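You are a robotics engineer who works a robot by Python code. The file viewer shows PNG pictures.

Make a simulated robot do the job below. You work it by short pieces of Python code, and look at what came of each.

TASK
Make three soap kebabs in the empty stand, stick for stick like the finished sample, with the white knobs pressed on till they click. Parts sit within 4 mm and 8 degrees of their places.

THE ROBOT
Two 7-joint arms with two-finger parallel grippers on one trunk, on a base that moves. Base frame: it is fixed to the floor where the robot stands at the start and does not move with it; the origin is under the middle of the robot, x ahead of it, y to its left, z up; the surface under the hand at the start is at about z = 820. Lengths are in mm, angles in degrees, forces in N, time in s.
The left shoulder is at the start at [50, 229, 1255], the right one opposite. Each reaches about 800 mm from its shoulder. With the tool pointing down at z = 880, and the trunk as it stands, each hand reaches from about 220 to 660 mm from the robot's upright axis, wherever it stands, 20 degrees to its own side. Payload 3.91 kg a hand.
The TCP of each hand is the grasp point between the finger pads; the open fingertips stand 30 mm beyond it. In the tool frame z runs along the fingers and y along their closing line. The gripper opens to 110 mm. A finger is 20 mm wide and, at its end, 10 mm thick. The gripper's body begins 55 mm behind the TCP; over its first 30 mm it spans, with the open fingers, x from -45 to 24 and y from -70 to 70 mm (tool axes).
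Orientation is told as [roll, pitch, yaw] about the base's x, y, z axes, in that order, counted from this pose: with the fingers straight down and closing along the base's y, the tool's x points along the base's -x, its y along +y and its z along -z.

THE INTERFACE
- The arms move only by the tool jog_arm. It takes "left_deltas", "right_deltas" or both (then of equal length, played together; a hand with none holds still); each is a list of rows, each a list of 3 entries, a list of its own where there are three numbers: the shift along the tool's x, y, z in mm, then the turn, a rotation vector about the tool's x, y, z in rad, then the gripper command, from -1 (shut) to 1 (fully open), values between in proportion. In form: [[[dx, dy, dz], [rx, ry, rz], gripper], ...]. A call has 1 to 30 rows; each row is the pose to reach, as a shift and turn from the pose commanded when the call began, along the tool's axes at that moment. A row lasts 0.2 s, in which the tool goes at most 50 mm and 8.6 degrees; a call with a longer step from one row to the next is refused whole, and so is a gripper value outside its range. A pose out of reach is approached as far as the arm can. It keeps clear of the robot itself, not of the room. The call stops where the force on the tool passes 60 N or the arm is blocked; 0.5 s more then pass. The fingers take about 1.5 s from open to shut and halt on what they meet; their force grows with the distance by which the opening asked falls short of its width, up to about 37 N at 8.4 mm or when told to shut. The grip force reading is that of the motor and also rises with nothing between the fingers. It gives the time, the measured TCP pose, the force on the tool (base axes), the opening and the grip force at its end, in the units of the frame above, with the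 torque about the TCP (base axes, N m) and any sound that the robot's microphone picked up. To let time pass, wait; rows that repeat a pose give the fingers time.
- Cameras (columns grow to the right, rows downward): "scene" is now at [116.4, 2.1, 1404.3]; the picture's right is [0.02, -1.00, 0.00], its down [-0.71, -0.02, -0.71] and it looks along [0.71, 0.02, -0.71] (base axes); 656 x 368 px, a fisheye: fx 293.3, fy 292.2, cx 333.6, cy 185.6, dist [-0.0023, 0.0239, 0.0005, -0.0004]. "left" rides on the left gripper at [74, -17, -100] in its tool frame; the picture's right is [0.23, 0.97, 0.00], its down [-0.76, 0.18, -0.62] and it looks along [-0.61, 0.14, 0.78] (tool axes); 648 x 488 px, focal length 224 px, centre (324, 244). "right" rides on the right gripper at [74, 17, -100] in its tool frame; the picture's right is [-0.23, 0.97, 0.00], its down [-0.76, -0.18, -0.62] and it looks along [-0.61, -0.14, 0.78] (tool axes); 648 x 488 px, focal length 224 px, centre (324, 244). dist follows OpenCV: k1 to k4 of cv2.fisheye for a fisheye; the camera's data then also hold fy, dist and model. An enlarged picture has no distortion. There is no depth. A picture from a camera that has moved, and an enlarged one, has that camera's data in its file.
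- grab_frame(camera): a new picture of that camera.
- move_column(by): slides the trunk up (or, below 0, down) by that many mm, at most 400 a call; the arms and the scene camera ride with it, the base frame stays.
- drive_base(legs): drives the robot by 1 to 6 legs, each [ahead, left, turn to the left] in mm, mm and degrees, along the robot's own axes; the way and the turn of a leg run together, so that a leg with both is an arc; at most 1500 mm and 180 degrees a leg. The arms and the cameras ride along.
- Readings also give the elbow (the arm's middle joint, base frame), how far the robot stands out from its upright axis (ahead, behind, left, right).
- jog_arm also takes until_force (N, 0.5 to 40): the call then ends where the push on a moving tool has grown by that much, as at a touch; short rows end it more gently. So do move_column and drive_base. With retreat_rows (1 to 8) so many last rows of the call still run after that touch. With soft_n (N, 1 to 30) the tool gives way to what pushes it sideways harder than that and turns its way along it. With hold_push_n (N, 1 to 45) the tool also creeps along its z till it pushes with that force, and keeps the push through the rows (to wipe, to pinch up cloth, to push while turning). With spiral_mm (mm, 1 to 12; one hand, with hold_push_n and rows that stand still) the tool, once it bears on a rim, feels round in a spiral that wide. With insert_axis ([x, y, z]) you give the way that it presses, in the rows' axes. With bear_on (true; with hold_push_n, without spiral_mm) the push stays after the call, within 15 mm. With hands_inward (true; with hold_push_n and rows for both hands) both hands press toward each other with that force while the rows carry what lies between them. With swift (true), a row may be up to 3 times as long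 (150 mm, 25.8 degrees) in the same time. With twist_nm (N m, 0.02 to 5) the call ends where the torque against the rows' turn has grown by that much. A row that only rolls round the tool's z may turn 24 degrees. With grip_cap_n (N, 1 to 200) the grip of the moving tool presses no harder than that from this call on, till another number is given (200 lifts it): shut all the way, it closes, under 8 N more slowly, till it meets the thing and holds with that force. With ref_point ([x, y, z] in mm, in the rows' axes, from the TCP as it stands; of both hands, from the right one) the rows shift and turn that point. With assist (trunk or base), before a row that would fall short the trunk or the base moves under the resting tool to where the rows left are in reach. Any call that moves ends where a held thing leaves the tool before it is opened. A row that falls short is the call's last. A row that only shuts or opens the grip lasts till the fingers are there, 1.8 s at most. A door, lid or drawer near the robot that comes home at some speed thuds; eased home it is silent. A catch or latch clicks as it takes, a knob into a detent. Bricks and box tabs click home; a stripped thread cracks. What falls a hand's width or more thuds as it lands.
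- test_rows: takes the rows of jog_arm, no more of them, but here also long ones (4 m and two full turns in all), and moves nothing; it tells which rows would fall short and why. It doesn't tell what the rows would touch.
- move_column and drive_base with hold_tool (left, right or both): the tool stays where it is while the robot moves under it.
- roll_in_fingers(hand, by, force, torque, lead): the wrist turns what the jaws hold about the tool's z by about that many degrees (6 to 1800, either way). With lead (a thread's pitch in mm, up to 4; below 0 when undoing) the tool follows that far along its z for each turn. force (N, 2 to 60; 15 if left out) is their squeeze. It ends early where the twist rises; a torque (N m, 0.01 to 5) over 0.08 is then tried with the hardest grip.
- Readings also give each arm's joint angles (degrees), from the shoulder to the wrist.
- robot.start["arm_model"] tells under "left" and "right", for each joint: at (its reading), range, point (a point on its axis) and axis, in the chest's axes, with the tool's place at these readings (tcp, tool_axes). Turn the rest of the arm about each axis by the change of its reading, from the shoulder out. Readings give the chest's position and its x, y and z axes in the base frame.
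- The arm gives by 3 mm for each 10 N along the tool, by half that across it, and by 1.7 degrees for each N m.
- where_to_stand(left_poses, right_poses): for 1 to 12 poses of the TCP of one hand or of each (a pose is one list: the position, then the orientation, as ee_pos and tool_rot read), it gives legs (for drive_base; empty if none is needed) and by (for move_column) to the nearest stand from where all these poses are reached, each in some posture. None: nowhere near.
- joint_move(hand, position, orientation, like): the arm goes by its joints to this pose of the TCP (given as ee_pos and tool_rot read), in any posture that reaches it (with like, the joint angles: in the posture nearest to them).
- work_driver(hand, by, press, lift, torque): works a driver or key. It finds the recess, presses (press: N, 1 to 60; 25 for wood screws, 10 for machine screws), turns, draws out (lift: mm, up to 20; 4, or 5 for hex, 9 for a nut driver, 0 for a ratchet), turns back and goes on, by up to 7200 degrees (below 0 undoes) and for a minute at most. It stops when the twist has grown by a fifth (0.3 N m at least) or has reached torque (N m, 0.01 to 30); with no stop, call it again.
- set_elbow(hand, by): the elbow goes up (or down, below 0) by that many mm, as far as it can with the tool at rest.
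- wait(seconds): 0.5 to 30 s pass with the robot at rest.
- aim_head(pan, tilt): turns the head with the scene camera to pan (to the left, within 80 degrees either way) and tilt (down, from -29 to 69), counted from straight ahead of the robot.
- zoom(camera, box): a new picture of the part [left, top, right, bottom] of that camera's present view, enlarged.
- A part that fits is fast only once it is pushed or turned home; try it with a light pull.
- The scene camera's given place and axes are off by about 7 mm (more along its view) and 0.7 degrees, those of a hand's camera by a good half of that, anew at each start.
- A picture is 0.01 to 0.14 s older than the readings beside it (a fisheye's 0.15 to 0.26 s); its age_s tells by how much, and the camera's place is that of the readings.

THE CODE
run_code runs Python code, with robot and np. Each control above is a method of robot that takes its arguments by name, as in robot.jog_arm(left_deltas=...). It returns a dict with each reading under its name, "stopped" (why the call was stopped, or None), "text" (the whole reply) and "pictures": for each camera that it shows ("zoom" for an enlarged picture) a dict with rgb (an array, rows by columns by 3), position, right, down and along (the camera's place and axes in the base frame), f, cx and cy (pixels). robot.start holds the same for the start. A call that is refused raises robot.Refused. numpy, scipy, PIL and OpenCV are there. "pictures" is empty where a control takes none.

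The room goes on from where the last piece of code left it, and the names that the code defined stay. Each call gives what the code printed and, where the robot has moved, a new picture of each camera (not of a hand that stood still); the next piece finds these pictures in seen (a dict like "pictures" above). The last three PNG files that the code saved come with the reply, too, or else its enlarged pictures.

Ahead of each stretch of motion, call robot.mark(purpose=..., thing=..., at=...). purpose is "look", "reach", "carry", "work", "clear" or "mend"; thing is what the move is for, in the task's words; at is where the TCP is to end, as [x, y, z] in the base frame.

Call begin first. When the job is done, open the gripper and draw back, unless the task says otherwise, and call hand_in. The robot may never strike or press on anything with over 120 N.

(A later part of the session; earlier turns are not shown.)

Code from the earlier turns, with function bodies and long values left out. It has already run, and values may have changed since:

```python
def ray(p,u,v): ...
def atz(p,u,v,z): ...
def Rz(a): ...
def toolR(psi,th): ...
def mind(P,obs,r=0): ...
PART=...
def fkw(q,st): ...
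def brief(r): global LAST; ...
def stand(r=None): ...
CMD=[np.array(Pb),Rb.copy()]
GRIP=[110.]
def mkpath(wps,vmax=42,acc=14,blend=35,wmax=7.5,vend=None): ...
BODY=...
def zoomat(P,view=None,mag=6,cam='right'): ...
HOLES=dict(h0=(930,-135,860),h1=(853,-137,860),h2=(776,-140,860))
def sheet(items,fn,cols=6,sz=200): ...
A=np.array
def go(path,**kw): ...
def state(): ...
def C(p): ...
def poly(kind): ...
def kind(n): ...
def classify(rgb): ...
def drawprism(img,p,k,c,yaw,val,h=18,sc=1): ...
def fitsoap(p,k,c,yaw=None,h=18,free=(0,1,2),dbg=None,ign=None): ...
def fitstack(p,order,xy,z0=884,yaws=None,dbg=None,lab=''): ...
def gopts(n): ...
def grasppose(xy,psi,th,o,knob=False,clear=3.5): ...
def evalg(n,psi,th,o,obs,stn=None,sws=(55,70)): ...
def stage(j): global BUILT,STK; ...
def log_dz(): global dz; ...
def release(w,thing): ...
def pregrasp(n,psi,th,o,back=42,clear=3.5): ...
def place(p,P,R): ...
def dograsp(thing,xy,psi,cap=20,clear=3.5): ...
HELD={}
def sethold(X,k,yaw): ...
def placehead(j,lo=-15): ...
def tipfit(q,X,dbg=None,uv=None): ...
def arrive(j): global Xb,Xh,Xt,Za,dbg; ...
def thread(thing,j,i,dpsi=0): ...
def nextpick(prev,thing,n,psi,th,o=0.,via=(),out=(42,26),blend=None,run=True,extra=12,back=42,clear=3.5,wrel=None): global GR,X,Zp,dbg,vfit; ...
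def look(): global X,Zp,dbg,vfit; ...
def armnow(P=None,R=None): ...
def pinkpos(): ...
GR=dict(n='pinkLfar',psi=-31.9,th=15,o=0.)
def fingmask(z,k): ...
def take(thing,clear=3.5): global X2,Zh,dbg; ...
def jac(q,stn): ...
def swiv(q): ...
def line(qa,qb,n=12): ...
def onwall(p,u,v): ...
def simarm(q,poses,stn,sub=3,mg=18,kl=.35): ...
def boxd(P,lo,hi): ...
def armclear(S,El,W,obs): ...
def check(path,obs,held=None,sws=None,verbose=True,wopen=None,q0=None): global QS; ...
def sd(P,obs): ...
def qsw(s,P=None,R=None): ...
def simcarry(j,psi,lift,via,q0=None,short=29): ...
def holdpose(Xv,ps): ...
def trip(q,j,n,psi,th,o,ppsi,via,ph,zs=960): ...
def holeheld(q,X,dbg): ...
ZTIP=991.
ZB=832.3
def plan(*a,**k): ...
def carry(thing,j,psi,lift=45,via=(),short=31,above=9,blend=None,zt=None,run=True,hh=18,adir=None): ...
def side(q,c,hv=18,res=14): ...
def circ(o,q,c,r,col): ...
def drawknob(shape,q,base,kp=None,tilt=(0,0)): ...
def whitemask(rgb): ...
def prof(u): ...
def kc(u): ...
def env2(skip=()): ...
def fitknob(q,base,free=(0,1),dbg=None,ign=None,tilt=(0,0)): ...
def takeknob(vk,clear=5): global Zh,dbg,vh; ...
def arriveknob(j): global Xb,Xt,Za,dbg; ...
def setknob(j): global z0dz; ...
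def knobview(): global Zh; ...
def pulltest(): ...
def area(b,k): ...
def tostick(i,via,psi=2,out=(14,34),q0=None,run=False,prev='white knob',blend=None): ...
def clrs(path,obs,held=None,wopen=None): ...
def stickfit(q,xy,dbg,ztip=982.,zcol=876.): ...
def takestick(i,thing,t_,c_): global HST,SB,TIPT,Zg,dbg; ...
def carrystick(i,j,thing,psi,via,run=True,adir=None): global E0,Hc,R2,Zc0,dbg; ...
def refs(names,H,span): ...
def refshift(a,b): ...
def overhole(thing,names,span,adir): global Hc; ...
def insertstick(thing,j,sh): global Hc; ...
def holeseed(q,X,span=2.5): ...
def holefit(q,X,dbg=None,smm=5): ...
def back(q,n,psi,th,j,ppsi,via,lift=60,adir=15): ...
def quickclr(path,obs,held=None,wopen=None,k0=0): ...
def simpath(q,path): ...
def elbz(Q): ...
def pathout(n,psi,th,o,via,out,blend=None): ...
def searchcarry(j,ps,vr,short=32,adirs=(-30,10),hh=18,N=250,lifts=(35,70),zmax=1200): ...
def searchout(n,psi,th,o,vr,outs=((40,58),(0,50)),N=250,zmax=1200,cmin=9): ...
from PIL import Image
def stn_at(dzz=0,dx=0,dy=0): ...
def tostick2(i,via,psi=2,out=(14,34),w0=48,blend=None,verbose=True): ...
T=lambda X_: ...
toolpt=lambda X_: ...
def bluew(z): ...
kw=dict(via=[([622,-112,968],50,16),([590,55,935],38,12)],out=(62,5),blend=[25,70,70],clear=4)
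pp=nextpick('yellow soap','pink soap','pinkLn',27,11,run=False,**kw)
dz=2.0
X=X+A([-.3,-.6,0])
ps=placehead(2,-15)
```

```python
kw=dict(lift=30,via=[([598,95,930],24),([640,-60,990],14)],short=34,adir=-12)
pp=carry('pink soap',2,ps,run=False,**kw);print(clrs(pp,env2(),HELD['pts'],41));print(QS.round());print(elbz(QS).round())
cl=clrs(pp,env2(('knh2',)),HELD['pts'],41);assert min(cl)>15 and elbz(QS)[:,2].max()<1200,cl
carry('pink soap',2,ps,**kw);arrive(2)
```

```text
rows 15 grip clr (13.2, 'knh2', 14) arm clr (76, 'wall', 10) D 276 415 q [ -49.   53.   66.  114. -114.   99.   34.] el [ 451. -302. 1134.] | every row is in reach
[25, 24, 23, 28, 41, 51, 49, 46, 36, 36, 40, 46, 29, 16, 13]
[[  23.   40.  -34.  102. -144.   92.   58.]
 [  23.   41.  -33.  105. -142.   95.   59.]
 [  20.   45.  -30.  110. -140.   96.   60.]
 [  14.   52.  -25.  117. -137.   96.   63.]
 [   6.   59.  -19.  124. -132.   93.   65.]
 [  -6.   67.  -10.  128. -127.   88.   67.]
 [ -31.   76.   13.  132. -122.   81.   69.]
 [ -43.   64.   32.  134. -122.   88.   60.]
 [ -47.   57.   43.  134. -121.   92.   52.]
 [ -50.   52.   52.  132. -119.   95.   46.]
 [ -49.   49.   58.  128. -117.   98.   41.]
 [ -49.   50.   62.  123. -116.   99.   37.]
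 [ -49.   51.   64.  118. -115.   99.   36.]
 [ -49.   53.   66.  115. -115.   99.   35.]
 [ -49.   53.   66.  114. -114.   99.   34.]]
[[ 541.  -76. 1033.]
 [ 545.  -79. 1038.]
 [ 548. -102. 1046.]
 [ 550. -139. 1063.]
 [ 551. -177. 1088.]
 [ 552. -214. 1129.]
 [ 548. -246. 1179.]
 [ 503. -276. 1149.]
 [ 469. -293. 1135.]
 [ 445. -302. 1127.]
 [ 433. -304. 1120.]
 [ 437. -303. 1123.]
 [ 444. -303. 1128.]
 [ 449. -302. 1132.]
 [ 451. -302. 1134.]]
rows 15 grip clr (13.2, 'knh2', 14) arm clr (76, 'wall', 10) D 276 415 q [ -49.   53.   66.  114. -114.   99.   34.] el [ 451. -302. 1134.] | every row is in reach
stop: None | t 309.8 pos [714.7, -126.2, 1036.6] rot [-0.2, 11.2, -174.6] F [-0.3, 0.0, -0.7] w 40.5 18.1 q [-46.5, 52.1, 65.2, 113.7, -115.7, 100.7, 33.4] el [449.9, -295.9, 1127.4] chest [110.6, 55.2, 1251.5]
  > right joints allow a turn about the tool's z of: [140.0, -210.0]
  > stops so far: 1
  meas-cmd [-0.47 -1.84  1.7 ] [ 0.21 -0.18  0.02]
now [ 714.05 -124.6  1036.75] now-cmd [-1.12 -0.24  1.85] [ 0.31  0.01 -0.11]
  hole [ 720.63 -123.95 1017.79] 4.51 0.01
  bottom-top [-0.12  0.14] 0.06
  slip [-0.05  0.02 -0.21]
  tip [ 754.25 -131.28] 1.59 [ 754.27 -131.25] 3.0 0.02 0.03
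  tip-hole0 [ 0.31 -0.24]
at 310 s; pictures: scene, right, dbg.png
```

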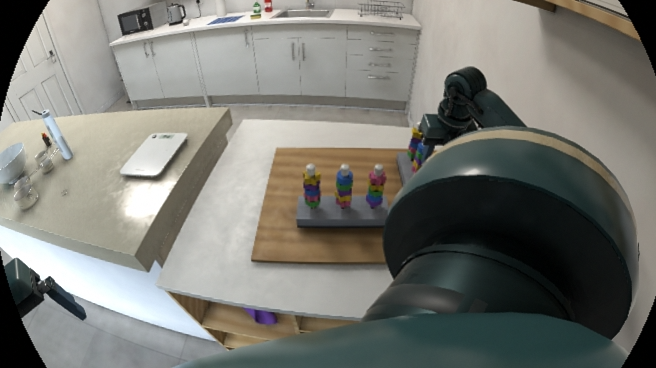

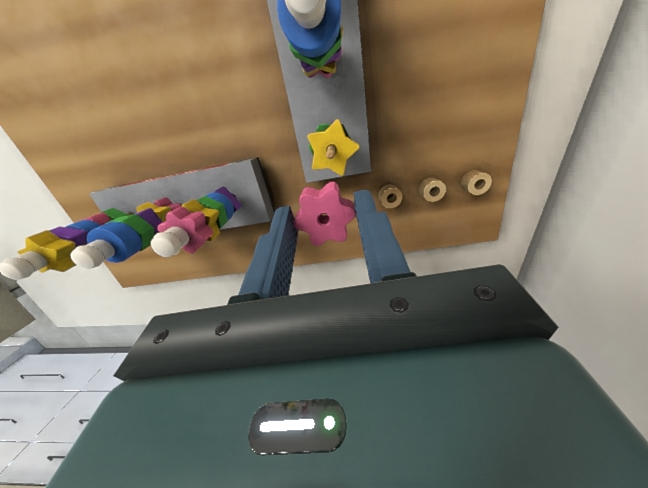

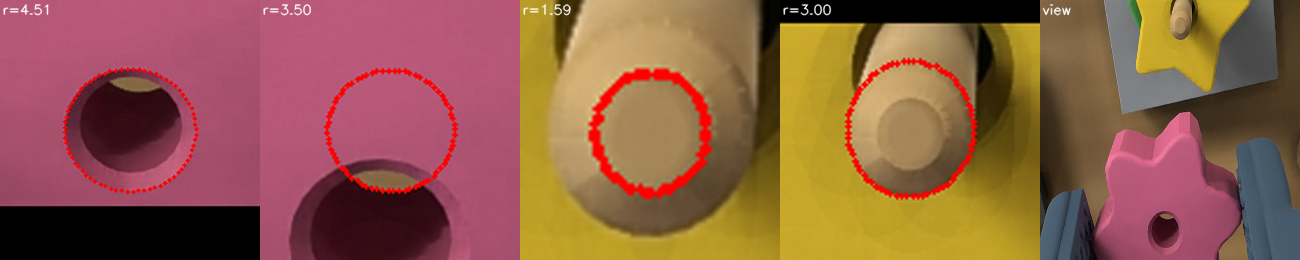

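```python
ok=thread('pink soap',2,4);print(ok)
s0=stand();ob=env2(('knobF',));print(s0,PART)
for dzz,fw,lf in ((0,0,0),(-100,0,0),(-150,0,0),(-200,0,0),(-250,0,0),(0,60,0),(0,100,0),(0,120,-30),(0,150,0)):
    stn=(s0[0]+fw,s0[1]+lf,s0[2],s0[3]+dzz);res=[]
    for psi_ in range(10,80,5):
        for th in (15,20,25,30,35,40,45):
            e=evalg('knobF',psi_,th,0,ob,stn)
            if e and e[0]<=603: res.append((min(e[1],max(e[3])),psi_,th,e))
    res.sort(key=lambda r:(-r[0],r[2]));print(dzz,fw,lf,len(res))
    for r_ in res[:3]: print('    ',r_)
print(LAST['text'])
```

```text
rows 17 grip clr (46.8, 'kh1', 16) arm clr (80, 'wall', 0) D 372 407 q [ -48.   55.   58.  104. -117.   90.   31.] el [ 463. -297. 1135.] | every row is in reach
stop: None | t 313.9 pos [749.3, -131.7, 995.2] rot [-0.1, 11.3, -174.5] F [0.2, -0.6, 1.0] w 40.5 18.2 q [-46.0, 54.7, 57.8, 104.0, -117.4, 91.2, 30.0] el [463.7, -295.7, 1130.0] chest [110.4, 55.2, 1251.8]
  > right joints allow a turn about the tool's z of: [160.0, -200.0]
  > stops so far: 1
  meas-cmd [0.38 0.13 2.79] [ 0.13 -0.29  0.1 ]
  soap top 978.1 seat 977.0
True
(110.4, 55.2, 52.28783083955026, 1251.8) {'knobF': (985.5, -187.2)}
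0 0 0 1
     (-7, 10, 45, (599, -7, 'kh0', [30, 33], 'kh2', 67, 5))
-100 0 0 16
     (10, 30, 40, (602, 10, 'stand', [48, 54], 'kh2', 63, 6))
     (10, 30, 45, (596, 10, 'stand', [51, 57], 'kh2', 65, 1))
     (8, 25, 35, (601, 8, 'stand', [43, 50], 'kh2', 61, 6))
-150 0 0 22
     (11, 35, 40, (601, 11, 'stand', [47, 53], 'kh2', 56, 6))
     (11, 35, 45, (596, 11, 'stand', [54, 60], 'kh2', 60, 6))
     (10, 30, 35, (599, 10, 'stand', [41, 48], 'kh2', 55, 6))
-200 0 0 25
     (13, 40, 45, (601, 13, 'stand', [52, 58], 'kh2', 52, 6))
     (11, 35, 35, (603, 11, 'stand', [36, 42], 'kh2', 48, 6))
     (11, 35, 40, (596, 11, 'stand', [46, 53], 'kh2', 52, 6))
-250 0 0 25
     (13, 40, 45, (598, 13, 'stand', [53, 58], 'kh2', 49, 6))
     (11, 35, 35, (603, 11, 'stand', [31, 36], 'kh2', 44, 6))
     (11, 35, 40, (594, 11, 'stand', [44, 50], 'kh2', 48, 6))
0 60 0 37
     (13, 40, 35, (602, 13, 'stand', [73, 77], 'kh2', 62, 6))
     (13, 40, 40, (600, 13, 'stand', [71, 78], 'kh2', 61, 1))
     (13, 40, 45, (600, 13, 'stand', [71, 77], 'kh2', 59, 1))
0 100 0 74
     (16, 60, 30, (603, 16, 'stand', [79, 84], 'knh1', 48, 6))
     (16, 55, 40, (598, 16, 'stand', [82, 92], 'kh2', 53, 6))
     (16, 55, 45, (602, 16, 'stand', [81, 89], 'kh2', 53, 6))
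0 120 -30 94
     (20, 65, 45, (597, 20, 'stand', [95, 101], 'kh2', 48, 6))
     (19, 70, 35, (596, 19, 'stand', [95, 105], 'kh2', 45, 6))
     (19, 65, 40, (591, 19, 'stand', [96, 108], 'kh2', 49, 6))
0 150 0 97
     (20, 65, 45, (586, 20, 'stand', [88, 101], 'kh2', 42, 1))
     (19, 70, 35, (584, 19, 'stand', [87, 103], 'kh2', 44, 1))
     (19, 65, 40, (580, 19, 'stand', [88, 104], 'kh2', 40, 1))
time_s: 313.9
left_ee_pos: [224.2, 484.4, 1099.9]
left_tool_rot: [-0.1, 0.0, 52.2]
left_force: [0.3, 0.5, -0.4]
left_ft_torque: [0.01, 0.01, -0.01]
left_grip_width: 109.8
left_grasp_force: 0.1
left_joint angles: [83.0, 45.7, -74.5, 114.1, 89.8, -101.5, 67.8]
left_elbow: [-63.2, 541.9, 1230.7]
right_ee_pos: [749.3, -131.7, 995.2]
right_tool_rot: [-0.1, 11.3, -174.5]
right_force: [0.2, -0.6, 1.0]
right_ft_torque: [-0.01, -0.03, 0.03]
right_grip_width: 40.5
right_grasp_force: 18.2
right_joint angles: [-46.0, 54.7, 57.8, 104.0, -117.4, 91.2, 30.0]
right_elbow: [463.7, -295.7, 1130.0]
right joints allow a turn about the tool's z of: [160.0, -200.0]
trunk travel left (down, up): [-473.0, 30.0]
robot x, y, heading: [108.6, 52.8, 52.2]
stands out: [454.0, 295.0, 503.0, 693.0]
chest position: [110.4, 55.2, 1251.8]
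chest axes: [[0.6117, 0.7911, 0.0001], [-0.7911, 0.6117, -0.0001], [-0.0002, 0.0, 1.0]]
head pan, tilt: [-49.9, 43.0]
stops so far: 1
at 314 s; pictures: scene, right
```

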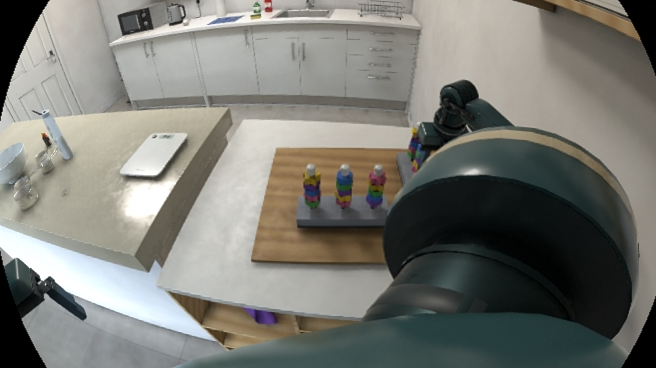

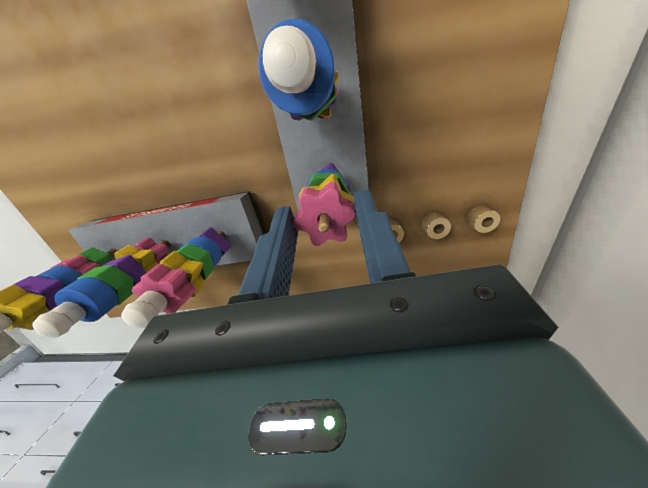

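```python
L=robot.grab_frame(camera='left')['pictures']['left'];Image.fromarray(L['rgb']).resize((972,732)).save('l.png')
S=robot.grab_frame(camera='scene')['pictures']['scene'];Image.fromarray(S['rgb']).resize((1312,736)).save('s.png')
print(L['position'],L['along'],L['right'],L['down'])
for uv in ((159,285),(360,318),(243,120)): print('table',atz(S,*uv,820))
for z in (880,900,920,950):
    print(z,[np.round(atz(S,*uv,z)[:2]).tolist() for uv in ((138,258),(20,222),(229,108))])
```

```text
[ 192.7  415.4 1201.2] [ 0.26  0.57 -0.78] [-0.91  0.41 -0.  ] [0.32 0.71 0.62]
table [472.45 515.78 820.  ]
table [443.25  36.21 820.  ]
table [1225.86  496.44  820.  ]
880 [[506.0, 563.0], [548.0, 1191.0], [1224.0, 547.0]]
900 [[495.0, 544.0], [536.0, 1149.0], [1186.0, 529.0]]
920 [[484.0, 526.0], [523.0, 1106.0], [1147.0, 511.0]]
950 [[467.0, 499.0], [504.0, 1043.0], [1090.0, 485.0]]
at 314 s; pictures: l.png, s.png
```

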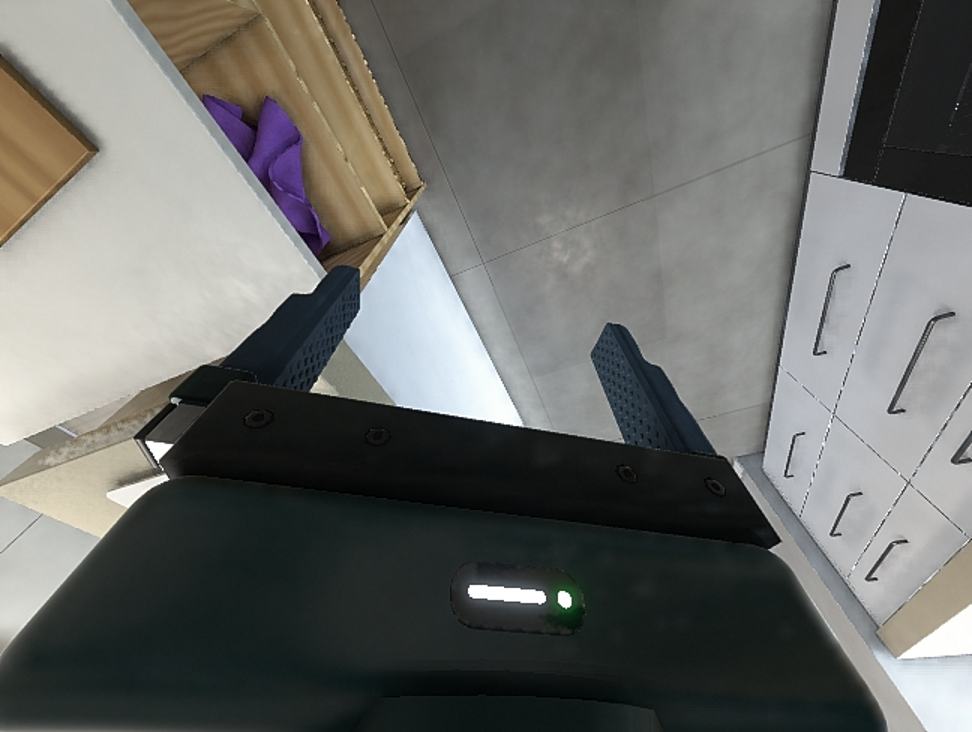

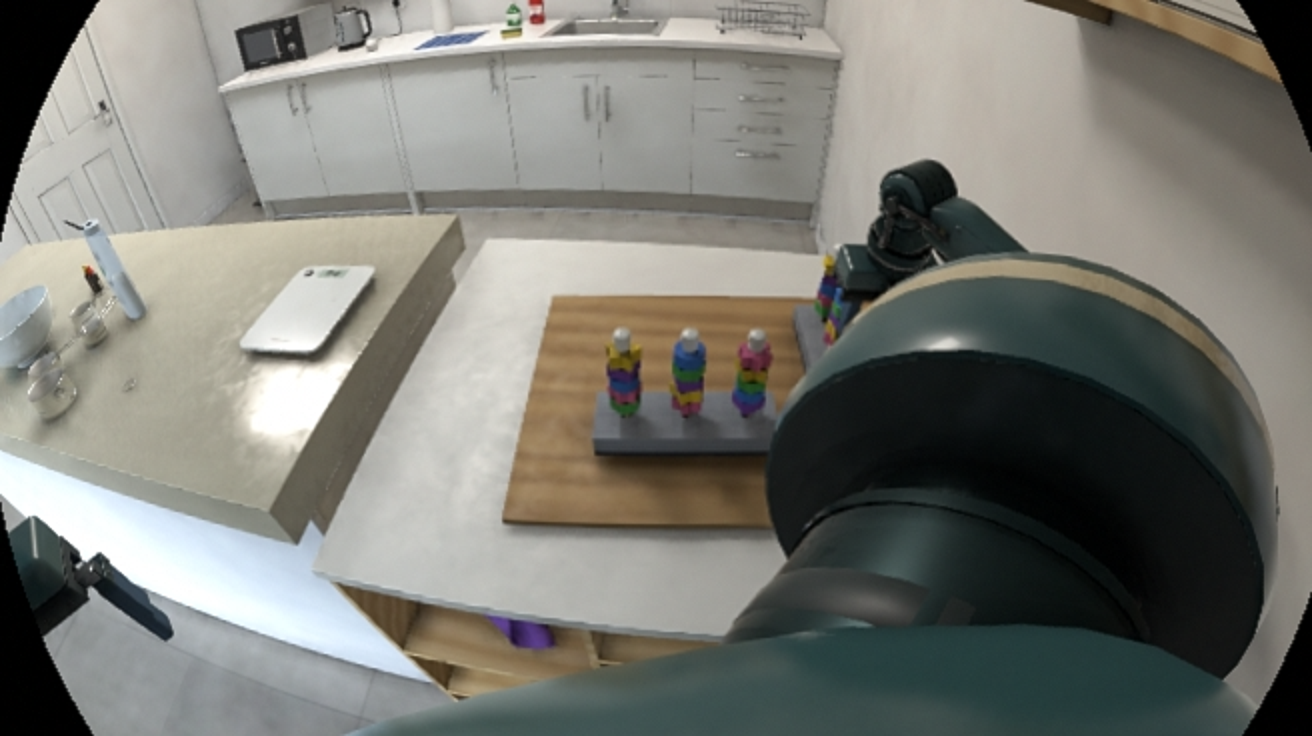

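```python
s0=stand();ob=env2(('knobF',))
def simF(psi_,th,dn,out=(30,40),via=([850,-215,1062],22,28),verbose=True):
    Pp,Rp=pregrasp('knobF',psi_,th,0,clear=5);Pg,_=grasppose(PART['knobF'],psi_,th,0,clear=5);P0,Rc=CMD
    sv=GRIP[0];GRIP[0]=53
    wps=[(P0-Rz(GR['ppsi'])@[out[0],0,0]+[0,0,out[1]],Rc,53),(A(via[0],float),toolR(via[1],via[2]),40),(Pp+[0,0,dn],Rp,34)]
    path=mkpath(wps,blend=[25,70]);o_=env2();o_['kh2']=(*o_['kh2'][:2],18.5,977);b,a,t=check(path,o_,verbose=verbose);GRIP[0]=sv
    Q1=QS.copy();s1=(s0[0],s0[1],s0[2],s0[3]-dn)
    desc=[(Pp+[0,0,z],Rp,34) for z in np.linspace(dn,0,9)]+[(Pp+(Pg-Pp)*s,Rp,34) for s in(.33,.66,1)]
    qg=simarm(Q1[-1],[(Pg,Rp)],s1,mg=18,kl=.6,sub=8)[-1];Tg=fkw(qg,s1);J=Tg[2]
    print(psi_,th,dn,'path clr',clrs(path,o_),'desc',clrs(desc,ob),'qpre',Q1[-1].round(),'qg',qg.round(),'el',J[3].round(),armclear(J[1],J[3],J[5],ob),'D',round(np.linalg.norm(Pg-190*Rp[:,2]-J[1])),'elmax',elbz(Q1)[:,2].max().round())
    return path,qg,s1,Pg,Rp
for a_ in ((35,40,150),(35,42,170),(32,40,150),(35,44,150)): x_=simF(*a_)
```

```text
rows 10 grip clr (7.7, 'kh2', 0) arm clr (79, 'wall', 2) D 384 589 q [-18.  79.  35.  39. -82.  62. -46.] el [ 565. -232. 1200.] | every row is in reach
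35 40 150 path clr [8, 19, 18, 31, 32, 48, 52, 53, 62, 66] desc [66, 62, 54, 49, 43, 33, 29, 20, 18, 16, 14, 10] qpre [-18.  79.  35.  39. -82.  62. -46.] qg [ 10.  77.   5.  29. -79.  59. -53.] el [ 581. -205. 1039.] (54.1692013150506, 'kh2') D 601 elmax 1200.0
rows 10 grip clr (7.7, 'kh2', 0) arm clr (79, 'wall', 2) D 384 584 q [-23.  78.  44.  42. -85.  63. -45.] el [ 560. -238. 1198.] | every row is in reach
35 42 170 path clr [8, 19, 18, 31, 32, 50, 57, 61, 71, 75] desc [75, 66, 59, 52, 46, 37, 30, 22, 18, 16, 14, 10] qpre [-23.  78.  44.  42. -85.  63. -45.] qg [ -3.  79.  15.  33. -75.  57. -51.] el [ 574. -219. 1027.] (58.60323519995923, 'kh2') D 596 elmax 1198.0
rows 10 grip clr (7.7, 'kh2', 0) arm clr (79, 'wall', 2) D 384 582 q [-22.  77.  40.  43. -87.  61. -40.] el [ 559. -237. 1193.] | every row is in reach
32 40 150 path clr [8, 19, 18, 31, 32, 48, 51, 52, 61, 66] desc [66, 60, 53, 47, 39, 30, 26, 17, 15, 14, 12, 9] qpre [-22.  77.  40.  43. -87.  61. -40.] qg [  0.  77.  13.  34. -80.  56. -46.] el [ 574. -215. 1037.] (55.95932659033724, 'kh2') D 595 elmax 1193.0
rows 10 grip clr (7.7, 'kh2', 0) arm clr (79, 'wall', 2) D 384 583 q [-19.  74.  44.  42. -87.  61. -47.] el [ 555. -238. 1180.] | every row is in reach
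35 44 150 path clr [8, 19, 18, 31, 32, 49, 52, 53, 61, 66] desc [66, 61, 53, 48, 44, 34, 30, 22, 17, 16, 14, 10] qpre [-19.  74.  44.  42. -87.  61. -47.] qg [  0.  74.  21.  33. -82.  57. -53.] el [ 571. -214. 1024.] (57.11101724062392, 'kh2') D 597 elmax 1180.0
at 314 s; pictures: scene
```

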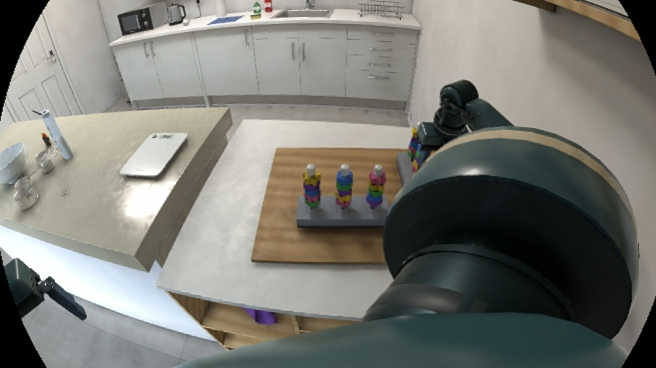

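```python
path,qg,s1,Pg,Rp=simF(35,43,160,verbose=False)
ptk=Rp.T@(A([*PART['knobF'],ZB+23])-Pg);H=HOLES['h2'];svC=[CMD[0].copy(),CMD[1].copy()];svG=GRIP[0]
for pl in (35,20):
    R2_=toolR(pl,43);Xa=A([H[0],H[1],ZTIP+31])-Rz(pl+10)@[25,0,0]
    CMD[0],CMD[1]=Pg,Rp;GRIP[0]=0
    pp=mkpath([(Pg+[-8,-12,45],Rp,0),(A([800,-222,1005])-toolR((35+pl)/2,43)@ptk,toolR((35+pl)/2,43),0),(Xa-R2_@ptk,R2_,0)],acc=11,blend=[30,70])
    CMD[0],CMD[1]=svC;GRIP[0]=svG
    pp+=[(A([H[0],H[1],1003])-R2_@ptk,R2_,0)]
    Q=simarm(qg,[(P,R) for P,R,w in pp],s1,mg=18,kl=.6);print(Q.round());Js=[fkw(q_,s1)[2] for q_ in Q]
    print([J[3].round().tolist() for J in Js]);print([round(armclear(J[1],J[3],J[5],ob)[0]) for J in Js]);print(clrs(pp,ob,wopen=21))
```

```text
35 43 160 path clr [8, 19, 18, 30, 32, 49, 54, 56, 65, 70] desc [70, 63, 56, 51, 45, 36, 31, 22, 18, 16, 14, 10] qpre [-21.  76.  44.  42. -86.  62. -46.] qg [ -1.  76.  19.  33. -79.  57. -52.] el [ 572. -217. 1025.] (57.777679799823886, 'kh2') D 596 elmax 1189.0
[[  -5.   77.   22.   34.  -79.   58.  -51.]
 [ -13.   78.   31.   37.  -80.   59.  -49.]
 [ -27.   75.   52.   45.  -88.   64.  -44.]
 [ -35.   68.   68.   60.  -98.   70.  -37.]
 [ -39.   62.   77.   71. -101.   76.  -32.]
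 [ -41.   58.   84.   80. -103.   82.  -29.]
 [ -43.   54.   90.   88. -103.   87.  -26.]
 [ -43.   51.   94.   96. -102.   92.  -21.]
 [ -43.   49.   96.  105. -101.   94.  -15.]
 [ -43.   47.   96.  111. -101.   96.  -10.]
 [ -43.   47.   96.  114. -100.   96.   -7.]
 [ -43.   47.   96.  116. -100.   96.   -6.]
 [ -43.   47.   90.  115. -103.   92.   -5.]]
[[570.0, -221.0, 1028.0], [566.0, -229.0, 1034.0], [551.0, -246.0, 1028.0], [524.0, -266.0, 1006.0], [500.0, -279.0, 990.0], [480.0, -288.0, 979.0], [462.0, -295.0, 970.0], [446.0, -299.0, 962.0], [436.0, -300.0, 955.0], [431.0, -300.0, 951.0], [429.0, -300.0, 950.0], [428.0, -300.0, 949.0], [433.0, -297.0, 948.0]]
[63, 75, 93, 111, 100, 89, 80, 72, 65, 61, 59, 59, 57]
[17, 20, 24, 41, 39, 49, 42, 46, 27, 21, 23, 25, 7]
[[  -5.   77.   22.   34.  -79.   58.  -51.]
 [ -14.   78.   31.   37.  -80.   59.  -49.]
 [ -28.   75.   53.   46.  -89.   64.  -43.]
 [ -36.   67.   69.   62.  -99.   70.  -34.]
 [ -40.   61.   78.   74. -104.   75.  -27.]
 [ -42.   56.   85.   84. -106.   81.  -22.]
 [ -44.   53.   90.   93. -106.   86.  -17.]
 [ -45.   49.   94.  103. -107.   90.  -10.]
 [ -45.   47.   95.  112. -108.   93.   -1.]
 [ -45.   46.   94.  119. -109.   94.    6.]
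 [ -45.   46.   94.  123. -110.   96.   11.]
 [ -45.   46.   94.  124. -110.   96.   12.]
 [ -45.   47.   88.  122. -113.   91.   13.]]
[[570.0, -221.0, 1028.0], [566.0, -229.0, 1035.0], [549.0, -247.0, 1027.0], [519.0, -268.0, 1003.0], [494.0, -282.0, 987.0], [473.0, -291.0, 976.0], [453.0, -298.0, 967.0], [437.0, -302.0, 959.0], [427.0, -303.0, 953.0], [424.0, -303.0, 952.0], [424.0, -303.0, 952.0], [424.0, -303.0, 952.0], [430.0, -301.0, 952.0]]
[63, 75, 94, 111, 97, 86, 77, 69, 63, 61, 61, 61, 62]
[17, 20, 23, 39, 39, 49, 42, 42, 24, 17, 22, 25, 7]
at 314 s; pictures: scene
```

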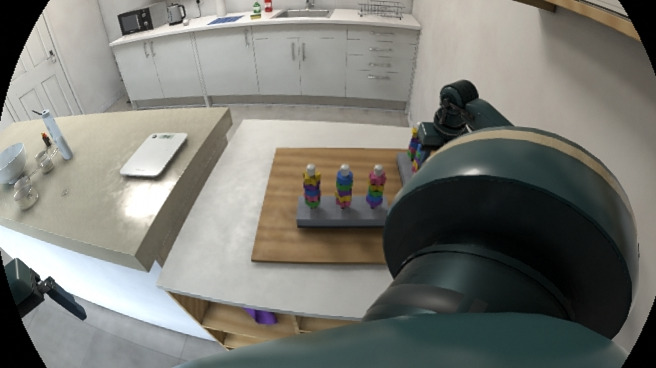

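```python
path,qg,s1,Pg,Rp=simF(35,43,160)
release(53,'pink soap');GR=dict(n='knobF',psi=35,th=43,o=0.)
robot.mark(purpose='reach',thing='white knob',at=(path[-1][0]-[0,0,160]).tolist());go(path);log_dz()
p,P,R=state();zk=zoomat(A([*PART['knobF'],ZB+12]),C(p));dbg=[];vF=fitknob(C(zk),[*PART['knobF'],ZB-dz],dbg=dbg);print(vF);print(armnow());dbg.append((zk['rgb'],''));sheet(dbg,'dbg.png',3,360)
```

```text
rows 10 grip clr (7.7, 'kh2', 0) arm clr (79, 'wall', 2) D 384 584 q [-21.  76.  44.  42. -86.  62. -46.] el [ 557. -238. 1189.] | every row is in reach
35 43 160 path clr [8, 19, 18, 30, 32, 49, 54, 56, 65, 70] desc [70, 63, 56, 51, 45, 36, 31, 22, 18, 16, 14, 10] qpre [-21.  76.  44.  42. -86.  62. -46.] qg [ -1.  76.  19.  33. -79.  57. -52.] el [ 572. -217. 1025.] (57.777679799823886, 'kh2') D 596 elmax 1189.0
stop: None | t 314.5 pos [748.6, -131.7, 993.0] rot [-0.1, 11.3, -174.5] F [0.1, 0.1, -0.9] w 53.0 0.0 q [-46.1, 54.7, 57.6, 104.0, -117.5, 91.1, 30.0] el [463.7, -295.7, 1130.0] chest [110.5, 55.2, 1251.8]
  > right joints allow a turn about the tool's z of: [160.0, -200.0]
  > stops so far: 1
  meas-cmd [-0.32  0.13  0.59] [ 0.13 -0.29  0.1 ]
stop: None | t 317.1 pos [961.6, -204.0, 1065.1] rot [0.4, 43.1, -144.8] F [0.4, -0.2, 1.0] w 34.0 0.0 q [-20.3, 75.6, 43.7, 42.5, -86.9, 61.9, -45.5] el [554.8, -238.9, 1189.7] chest [110.5, 55.2, 1251.8]
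  > right joints allow a turn about the tool's z of: [220.0, -120.0]
  > stops so far: 1
  meas-cmd [ 0.44  0.24 -0.04] [-0.18 -0.25 -0.07]
now [ 960.59 -204.26 1066.31] now-cmd [-0.57 -0.02  1.17] [-0.25 -0.14 -0.09]
[ 986.52 -187.26  832.34    0.      0.  ]
(np.float64(66.0), (np.float64(104.76139463851845), 'bracket'))
at 317 s; pictures: scene, right, dbg.png
```

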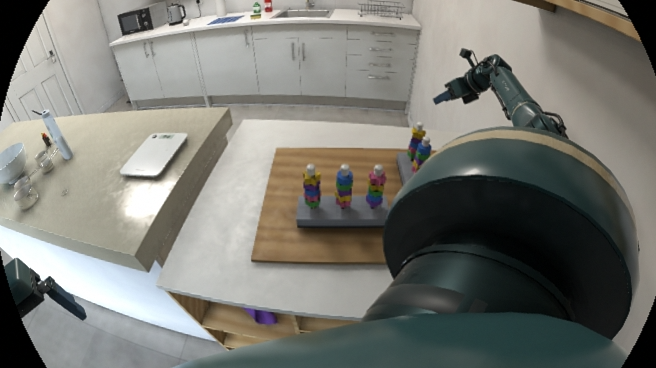

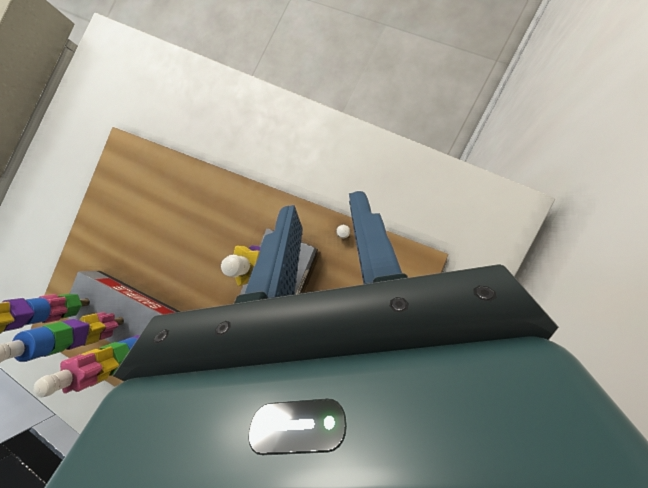

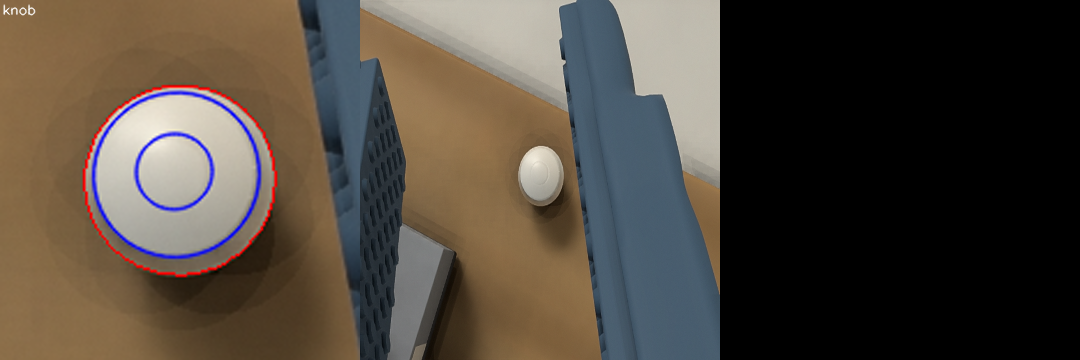

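```python
for z in sorted(set(np.round(BODY[:,2]))): 
    b=BODY[np.round(BODY[:,2])==z];print(z,b[:,0].min().round(),b[:,0].max().round(),b[:,1].min().round(),b[:,1].max().round(),len(b))
Pp=CMD[0]-[0,0,160];R=CMD[1];Pg,_=grasppose(vF[:2],35,43,0,clear=5)
box=A([[x,y,z] for x in np.linspace(-45,24,8) for y in np.linspace(-70,70,8) for z in(-55,-70,-85)])
for P_ in [Pp+[0,0,z] for z in(80,40,20,0)]+[Pp+(Pg-Pp)*s for s in(.5,1)]: print(P_.round(),mind(P_+box@R.T,ob),mind(P_+BODY@R.T,ob))
# rail corners as seen by the hand camera, put on the plane z=-55 of the tool
q=C(p)
for uv in((114,378),(155,317),(503,266),(557,329)):
    o,d=ray(q,*uv);o=R.T@(o-CMD[0]);d=R.T@d;print(uv,[np.round(o+d*(z-o[2])/d[2]).tolist() for z in(-55,-65,-72)])
```

```text
-160.0 -36.0 36.0 -36.0 36.0 22
-150.0 -36.0 36.0 -36.0 36.0 22
-140.0 -36.0 36.0 -36.0 36.0 22
-135.0 30.0 80.0 0.0 25.0 40
-130.0 -36.0 36.0 -36.0 36.0 22
-128.0 30.0 80.0 0.0 25.0 22
-126.0 64.0 96.0 3.0 35.0 25
-120.0 -36.0 80.0 -36.0 36.0 62
-118.0 64.0 96.0 3.0 35.0 16
-110.0 -36.0 96.0 -36.0 36.0 38
-105.0 -45.0 24.0 -61.0 61.0 151
-102.0 64.0 96.0 3.0 35.0 16
-98.0 -24.0 24.0 -61.0 61.0 44
-97.0 -45.0 -24.0 -25.0 25.0 20
-94.0 64.0 96.0 3.0 35.0 25
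-91.0 -24.0 24.0 -61.0 61.0 44
-89.0 -45.0 -24.0 -25.0 25.0 20
-84.0 -24.0 24.0 -61.0 61.0 44
-82.0 -45.0 -24.0 -25.0 25.0 20
-76.0 -24.0 24.0 -61.0 61.0 44
-74.0 -45.0 -24.0 -25.0 25.0 20
-69.0 -24.0 24.0 -61.0 61.0 44
-66.0 -45.0 -24.0 -25.0 25.0 20
-62.0 -24.0 24.0 -61.0 61.0 44
-58.0 -45.0 -24.0 -25.0 25.0 32
-55.0 -24.0 24.0 -61.0 61.0 119
[ 961. -204.  985.] (40.805371605840214, 'knh0') (46.04748641609279, 'knh0')
[ 961. -204.  945.] (23.27424584727669, 'knh0') (31.123799452837098, 'knh0')
[ 961. -204.  925.] (14.505807938250012, 'kh0') (21.55756612514536, 'kh0')
[ 961. -204.  905.] (12.274245847276688, 'kh0') (20.123799452837098, 'kh0')
[ 968. -200.  886.] (8.956189273644192, 'kh0') (17.54383080840558, 'kh0')
[ 975. -195.  866.] (7.54861565552612, 'kh0') (16.526457617213886, 'kh0')
(114, 378) [[-18.0, -109.0, -55.0], [3.0, -81.0, -65.0], [18.0, -61.0, -72.0]]
(155, 317) [[22.0, -55.0, -55.0], [34.0, -38.0, -65.0], [43.0, -27.0, -72.0]]
(503, 266) [[22.0, 55.0, -55.0], [34.0, 46.0, -65.0], [42.0, 40.0, -72.0]]
(557, 329) [[-17.0, 83.0, -55.0], [4.0, 68.0, -65.0], [18.0, 57.0, -72.0]]
at 317 s; pictures: none, as the robot has not moved
```

```python
robot.mark(purpose='reach',thing='white knob',at=(CMD[0]-[0,0,160]).tolist())
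z0=LAST['chest position'][2];r=robot.move_column(by=-160);brief(r);print(r['stopped'],z0-r['chest position'][2],LAST['chest position'])
CMD[0]=CMD[0]-[0,0,160];p,P,R=state();log_dz();print(dz)
Zp=zoomat(A([*PART['knobF'],ZB+20]),C(p));dbg=[];vk=fitknob(C(Zp),[*vF[:2],ZB-dz],dbg=dbg);print(vk);dbg.append((Zp['rgb'],''));sheet(dbg,'dbg.png',3,360)
```

```text
stop: None | t 319.9 pos [961.9, -203.8, 906.4] rot [0.3, 43.2, -144.8] F [-0.4, -1.0, -0.8] w 34.0 0.1 q [-20.1, 75.5, 43.3, 42.3, -86.7, 61.7, -45.6] el [558.7, -236.8, 1030.0] chest [110.1, 55.0, 1095.7]
  > stops so far: 1
None 156.0999999999999 [110.1, 55.0, 1095.7]
now [ 960.85 -204.6   906.92] now-cmd [-0.31 -0.35  1.78] [-0.22 -0.03 -0.12]
1.261867495555066
[ 986.61 -187.9   831.04    0.      0.  ]
at 320 s; pictures: scene, right, left, dbg.png
```

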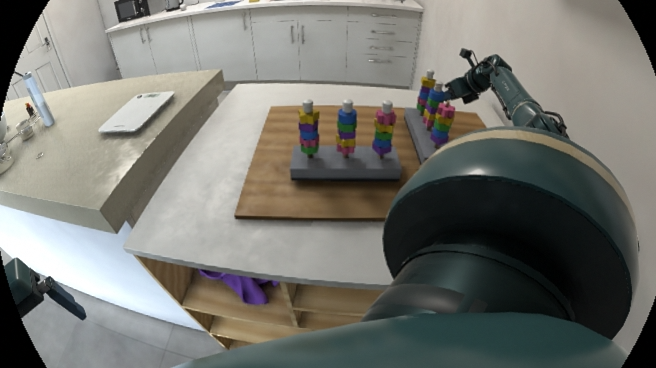

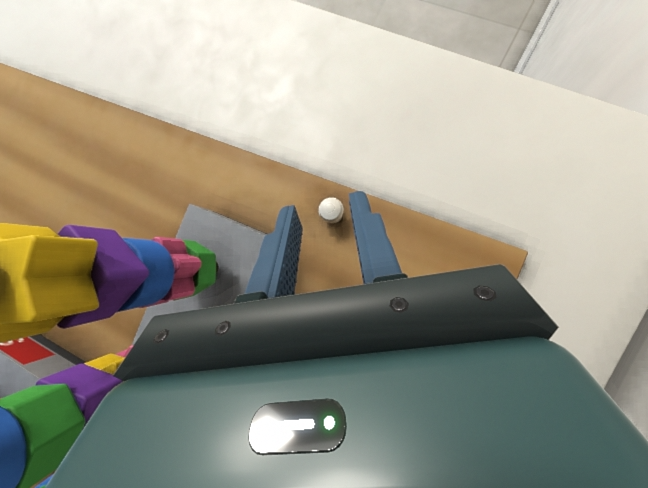

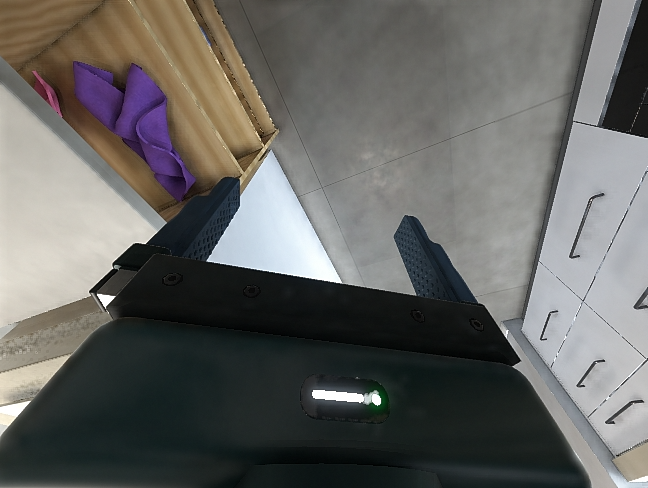

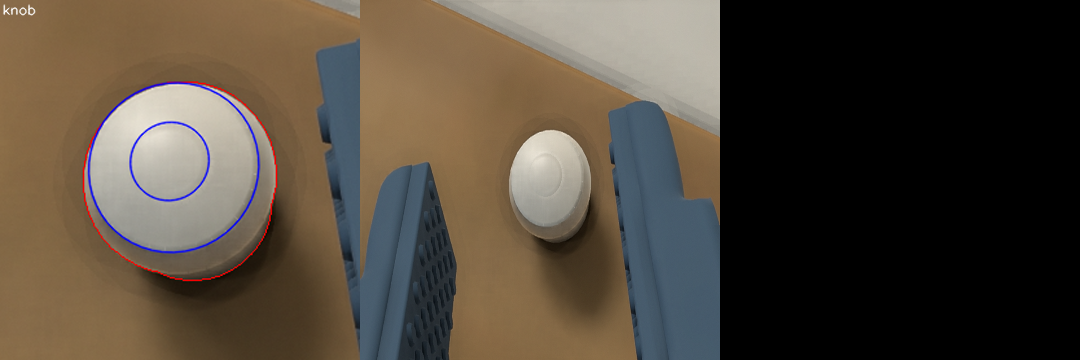

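```python
takeknob(vk)
kw=dict(lift=A([-8.,-12,45]),via=[([795,-225,1005],30)],short=25,above=8,hh=23,adir=40)
pp=carry('white knob',2,28,run=False,**kw);print(clrs(pp,env2(),HELD['pts'],21));print(QS.round());print(elbz(QS).round())
```

```text
rows 5 grip clr (11.5, 'stand', 4) arm clr (56, 'kh2', 4) D 586 598 q [  3.  76.  17.  31. -81.  58. -53.] el [ 575. -212. 1025.] | every row is in reach
stop: None | t 322.0 pos [975.0, -196.2, 864.6] rot [0.4, 43.0, -144.8] F [0.4, -0.3, 0.1] w 18.5 37.1 q [2.0, 75.7, 17.1, 31.7, -80.7, 57.4, -53.0] el [575.4, -213.1, 1028.0] chest [110.1, 55.0, 1095.6]
  > right joints allow a turn about the tool's z of: [230.0, -120.0]
  > stops so far: 1
  meas-cmd [ 0.13 -0.09 -0.2 ] [-0.24 -0.17 -0.07]
now [ 974.14 -196.22  866.52] now-cmd [-0.74 -0.11  1.72] [-0.24 -0.16 -0.09]
[ 986.6  -188.22  832.5     0.      0.  ]
[ 986.73 -187.73  830.5     0.      0.  ]
[ 986.63 -188.3   832.5     0.01   -0.02]
[-12.23   0.1   34.13] 18.5
rows 12 grip clr (12.1, 'knh2', 11) arm clr (62, 'kh2', 0) D 341 597 q [ -45.   46.   95.  120. -105.   95.    2.] el [ 421. -303.  953.] | every row is in reach
[18, 21, 24, 41, 40, 50, 45, 46, 26, 18, 13, 12]
[[  -1.   76.   19.   33.  -80.   58.  -52.]
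 [ -10.   78.   28.   36.  -80.   59.  -50.]
 [ -27.   75.   51.   45.  -88.   63.  -44.]
 [ -35.   67.   68.   61.  -98.   69.  -35.]
 [ -39.   61.   77.   72. -102.   75.  -29.]
 [ -42.   56.   84.   82. -104.   80.  -25.]
 [ -44.   52.   90.   91. -105.   85.  -21.]
 [ -45.   49.   94.  100. -105.   90.  -15.]
 [ -45.   47.   95.  109. -104.   92.   -8.]
 [ -45.   46.   95.  115. -105.   93.   -3.]
 [ -45.   46.   95.  119. -105.   94.    1.]
 [ -45.   46.   95.  120. -105.   95.    2.]]
[[ 572. -217. 1029.]
 [ 568. -226. 1036.]
 [ 550. -246. 1030.]
 [ 520. -267. 1007.]
 [ 495. -281.  991.]
 [ 472. -291.  979.]
 [ 453. -298.  971.]
 [ 435. -302.  963.]
 [ 425. -303.  957.]
 [ 422. -303.  954.]
 [ 421. -303.  953.]
 [ 421. -303.  953.]]
at 322 s; pictures: scene, right, dbg.png
```

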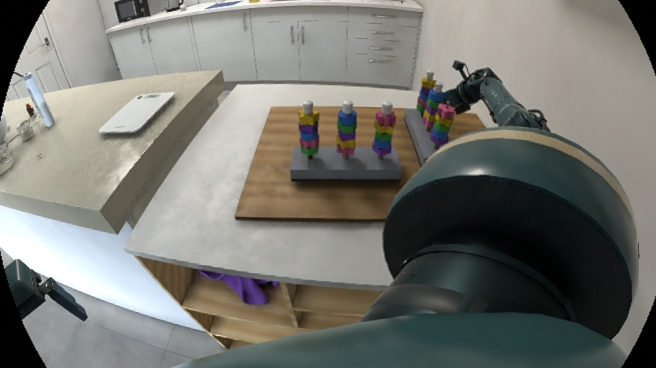

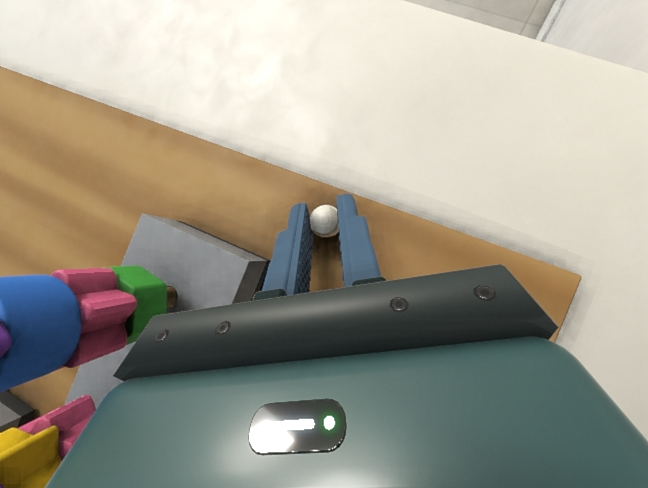

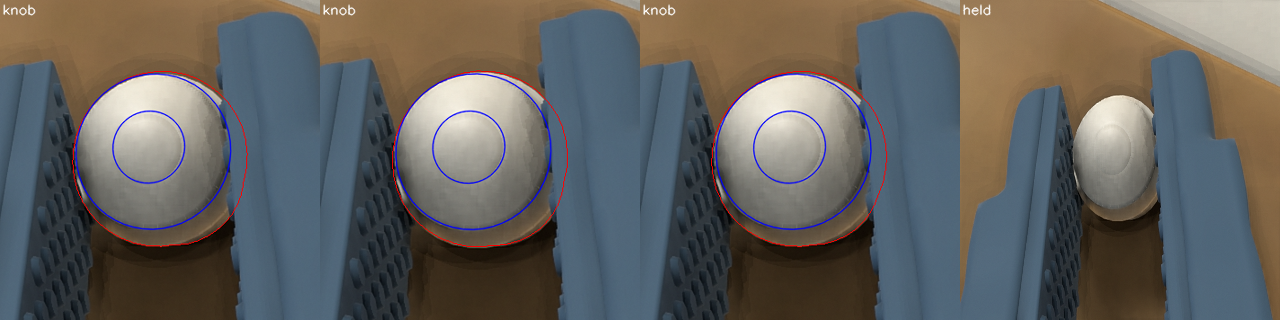

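```python
kw['short']=28;kw['adir']=35
carry('white knob',2,28,**kw);print(dz);dz=1.2;arriveknob(2)
```

```text
rows 12 grip clr (14.7, 'knh2', 11) arm clr (62, 'table', 11) D 337 597 q [ -45.   45.   95.  121. -104.   95.    2.] el [ 418. -303.  952.] | every row is in reach
stop: None | t 324.9 pos [718.2, -153.8, 1033.3] rot [0.1, 42.9, -151.8] F [0.0, 0.1, 0.1] w 18.4 37.1 q [-45.1, 45.6, 95.6, 120.3, -104.1, 95.0, 1.9] el [418.3, -303.8, 951.4] chest [109.6, 56.0, 1093.5]
  > right joints allow a turn about the tool's z of: [170.0, -170.0]
  > stops so far: 1
  meas-cmd [-0.11 -0.06  1.  ] [-0.11  0.05  0.13]
0.9989827249144128
now [ 717.85 -154.75 1033.66] now-cmd [-0.45 -1.02  1.36] [-0.08  0.14  0.26]
  tip [ 754.48 -130.46] 1.58 [ 754.5  -130.45] 3.0 0.03 0.02
  tip-hole [0.54 0.58]
at 325 s; pictures: scene, right, dbg.png
```

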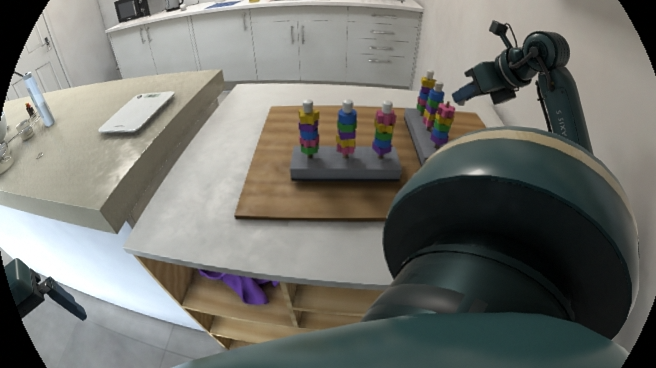

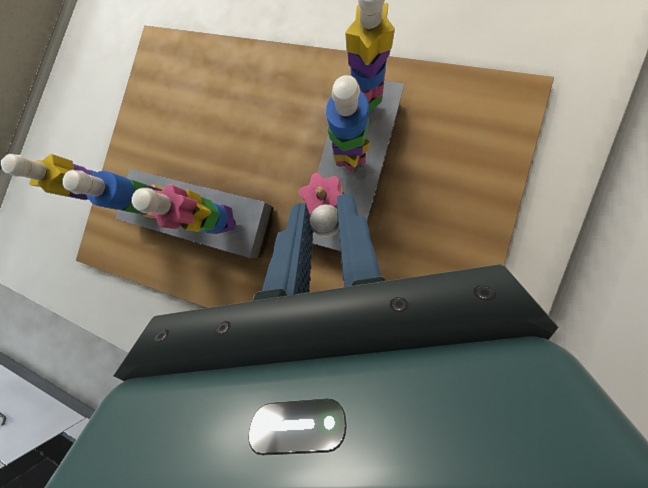

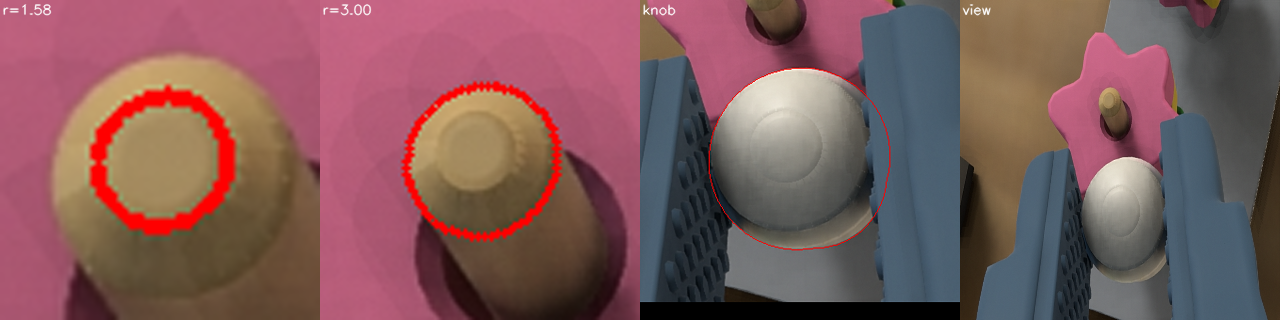

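```python
setknob(2)
Image.fromarray(knobview()).save('k.png')
```

```text
rows 18 grip clr (40.6, 'kh1', 17) arm clr (62, 'table', 0) D 340 350 q [ -45.   47.   89.  118. -108.   89.    3.] el [ 426. -301.  953.] | every row is in reach
stop: None | t 329.1 pos [742.6, -137.6, 1013.7] rot [0.0, 43.0, -151.7] F [-0.8, 0.4, 3.2] w 18.4 36.8 q [-44.5, 47.0, 88.8, 118.3, -107.4, 89.7, 2.9] el [429.1, -302.0, 950.8] chest [109.4, 56.0, 1093.6]
  > right joints allow a turn about the tool's z of: [180.0, -180.0]
  > heard: snap
  > stops so far: 1
  meas-cmd [ 0.82 -0.5   1.6 ] [-0.  -0.   0.3]
  knob base z 980.4 tip 991.0
now [ 741.31 -137.6  1015.39] now-cmd [-0.47 -0.49  3.29] [-0.01  0.12  0.22]
at 329 s; pictures: scene, right, k.png
```

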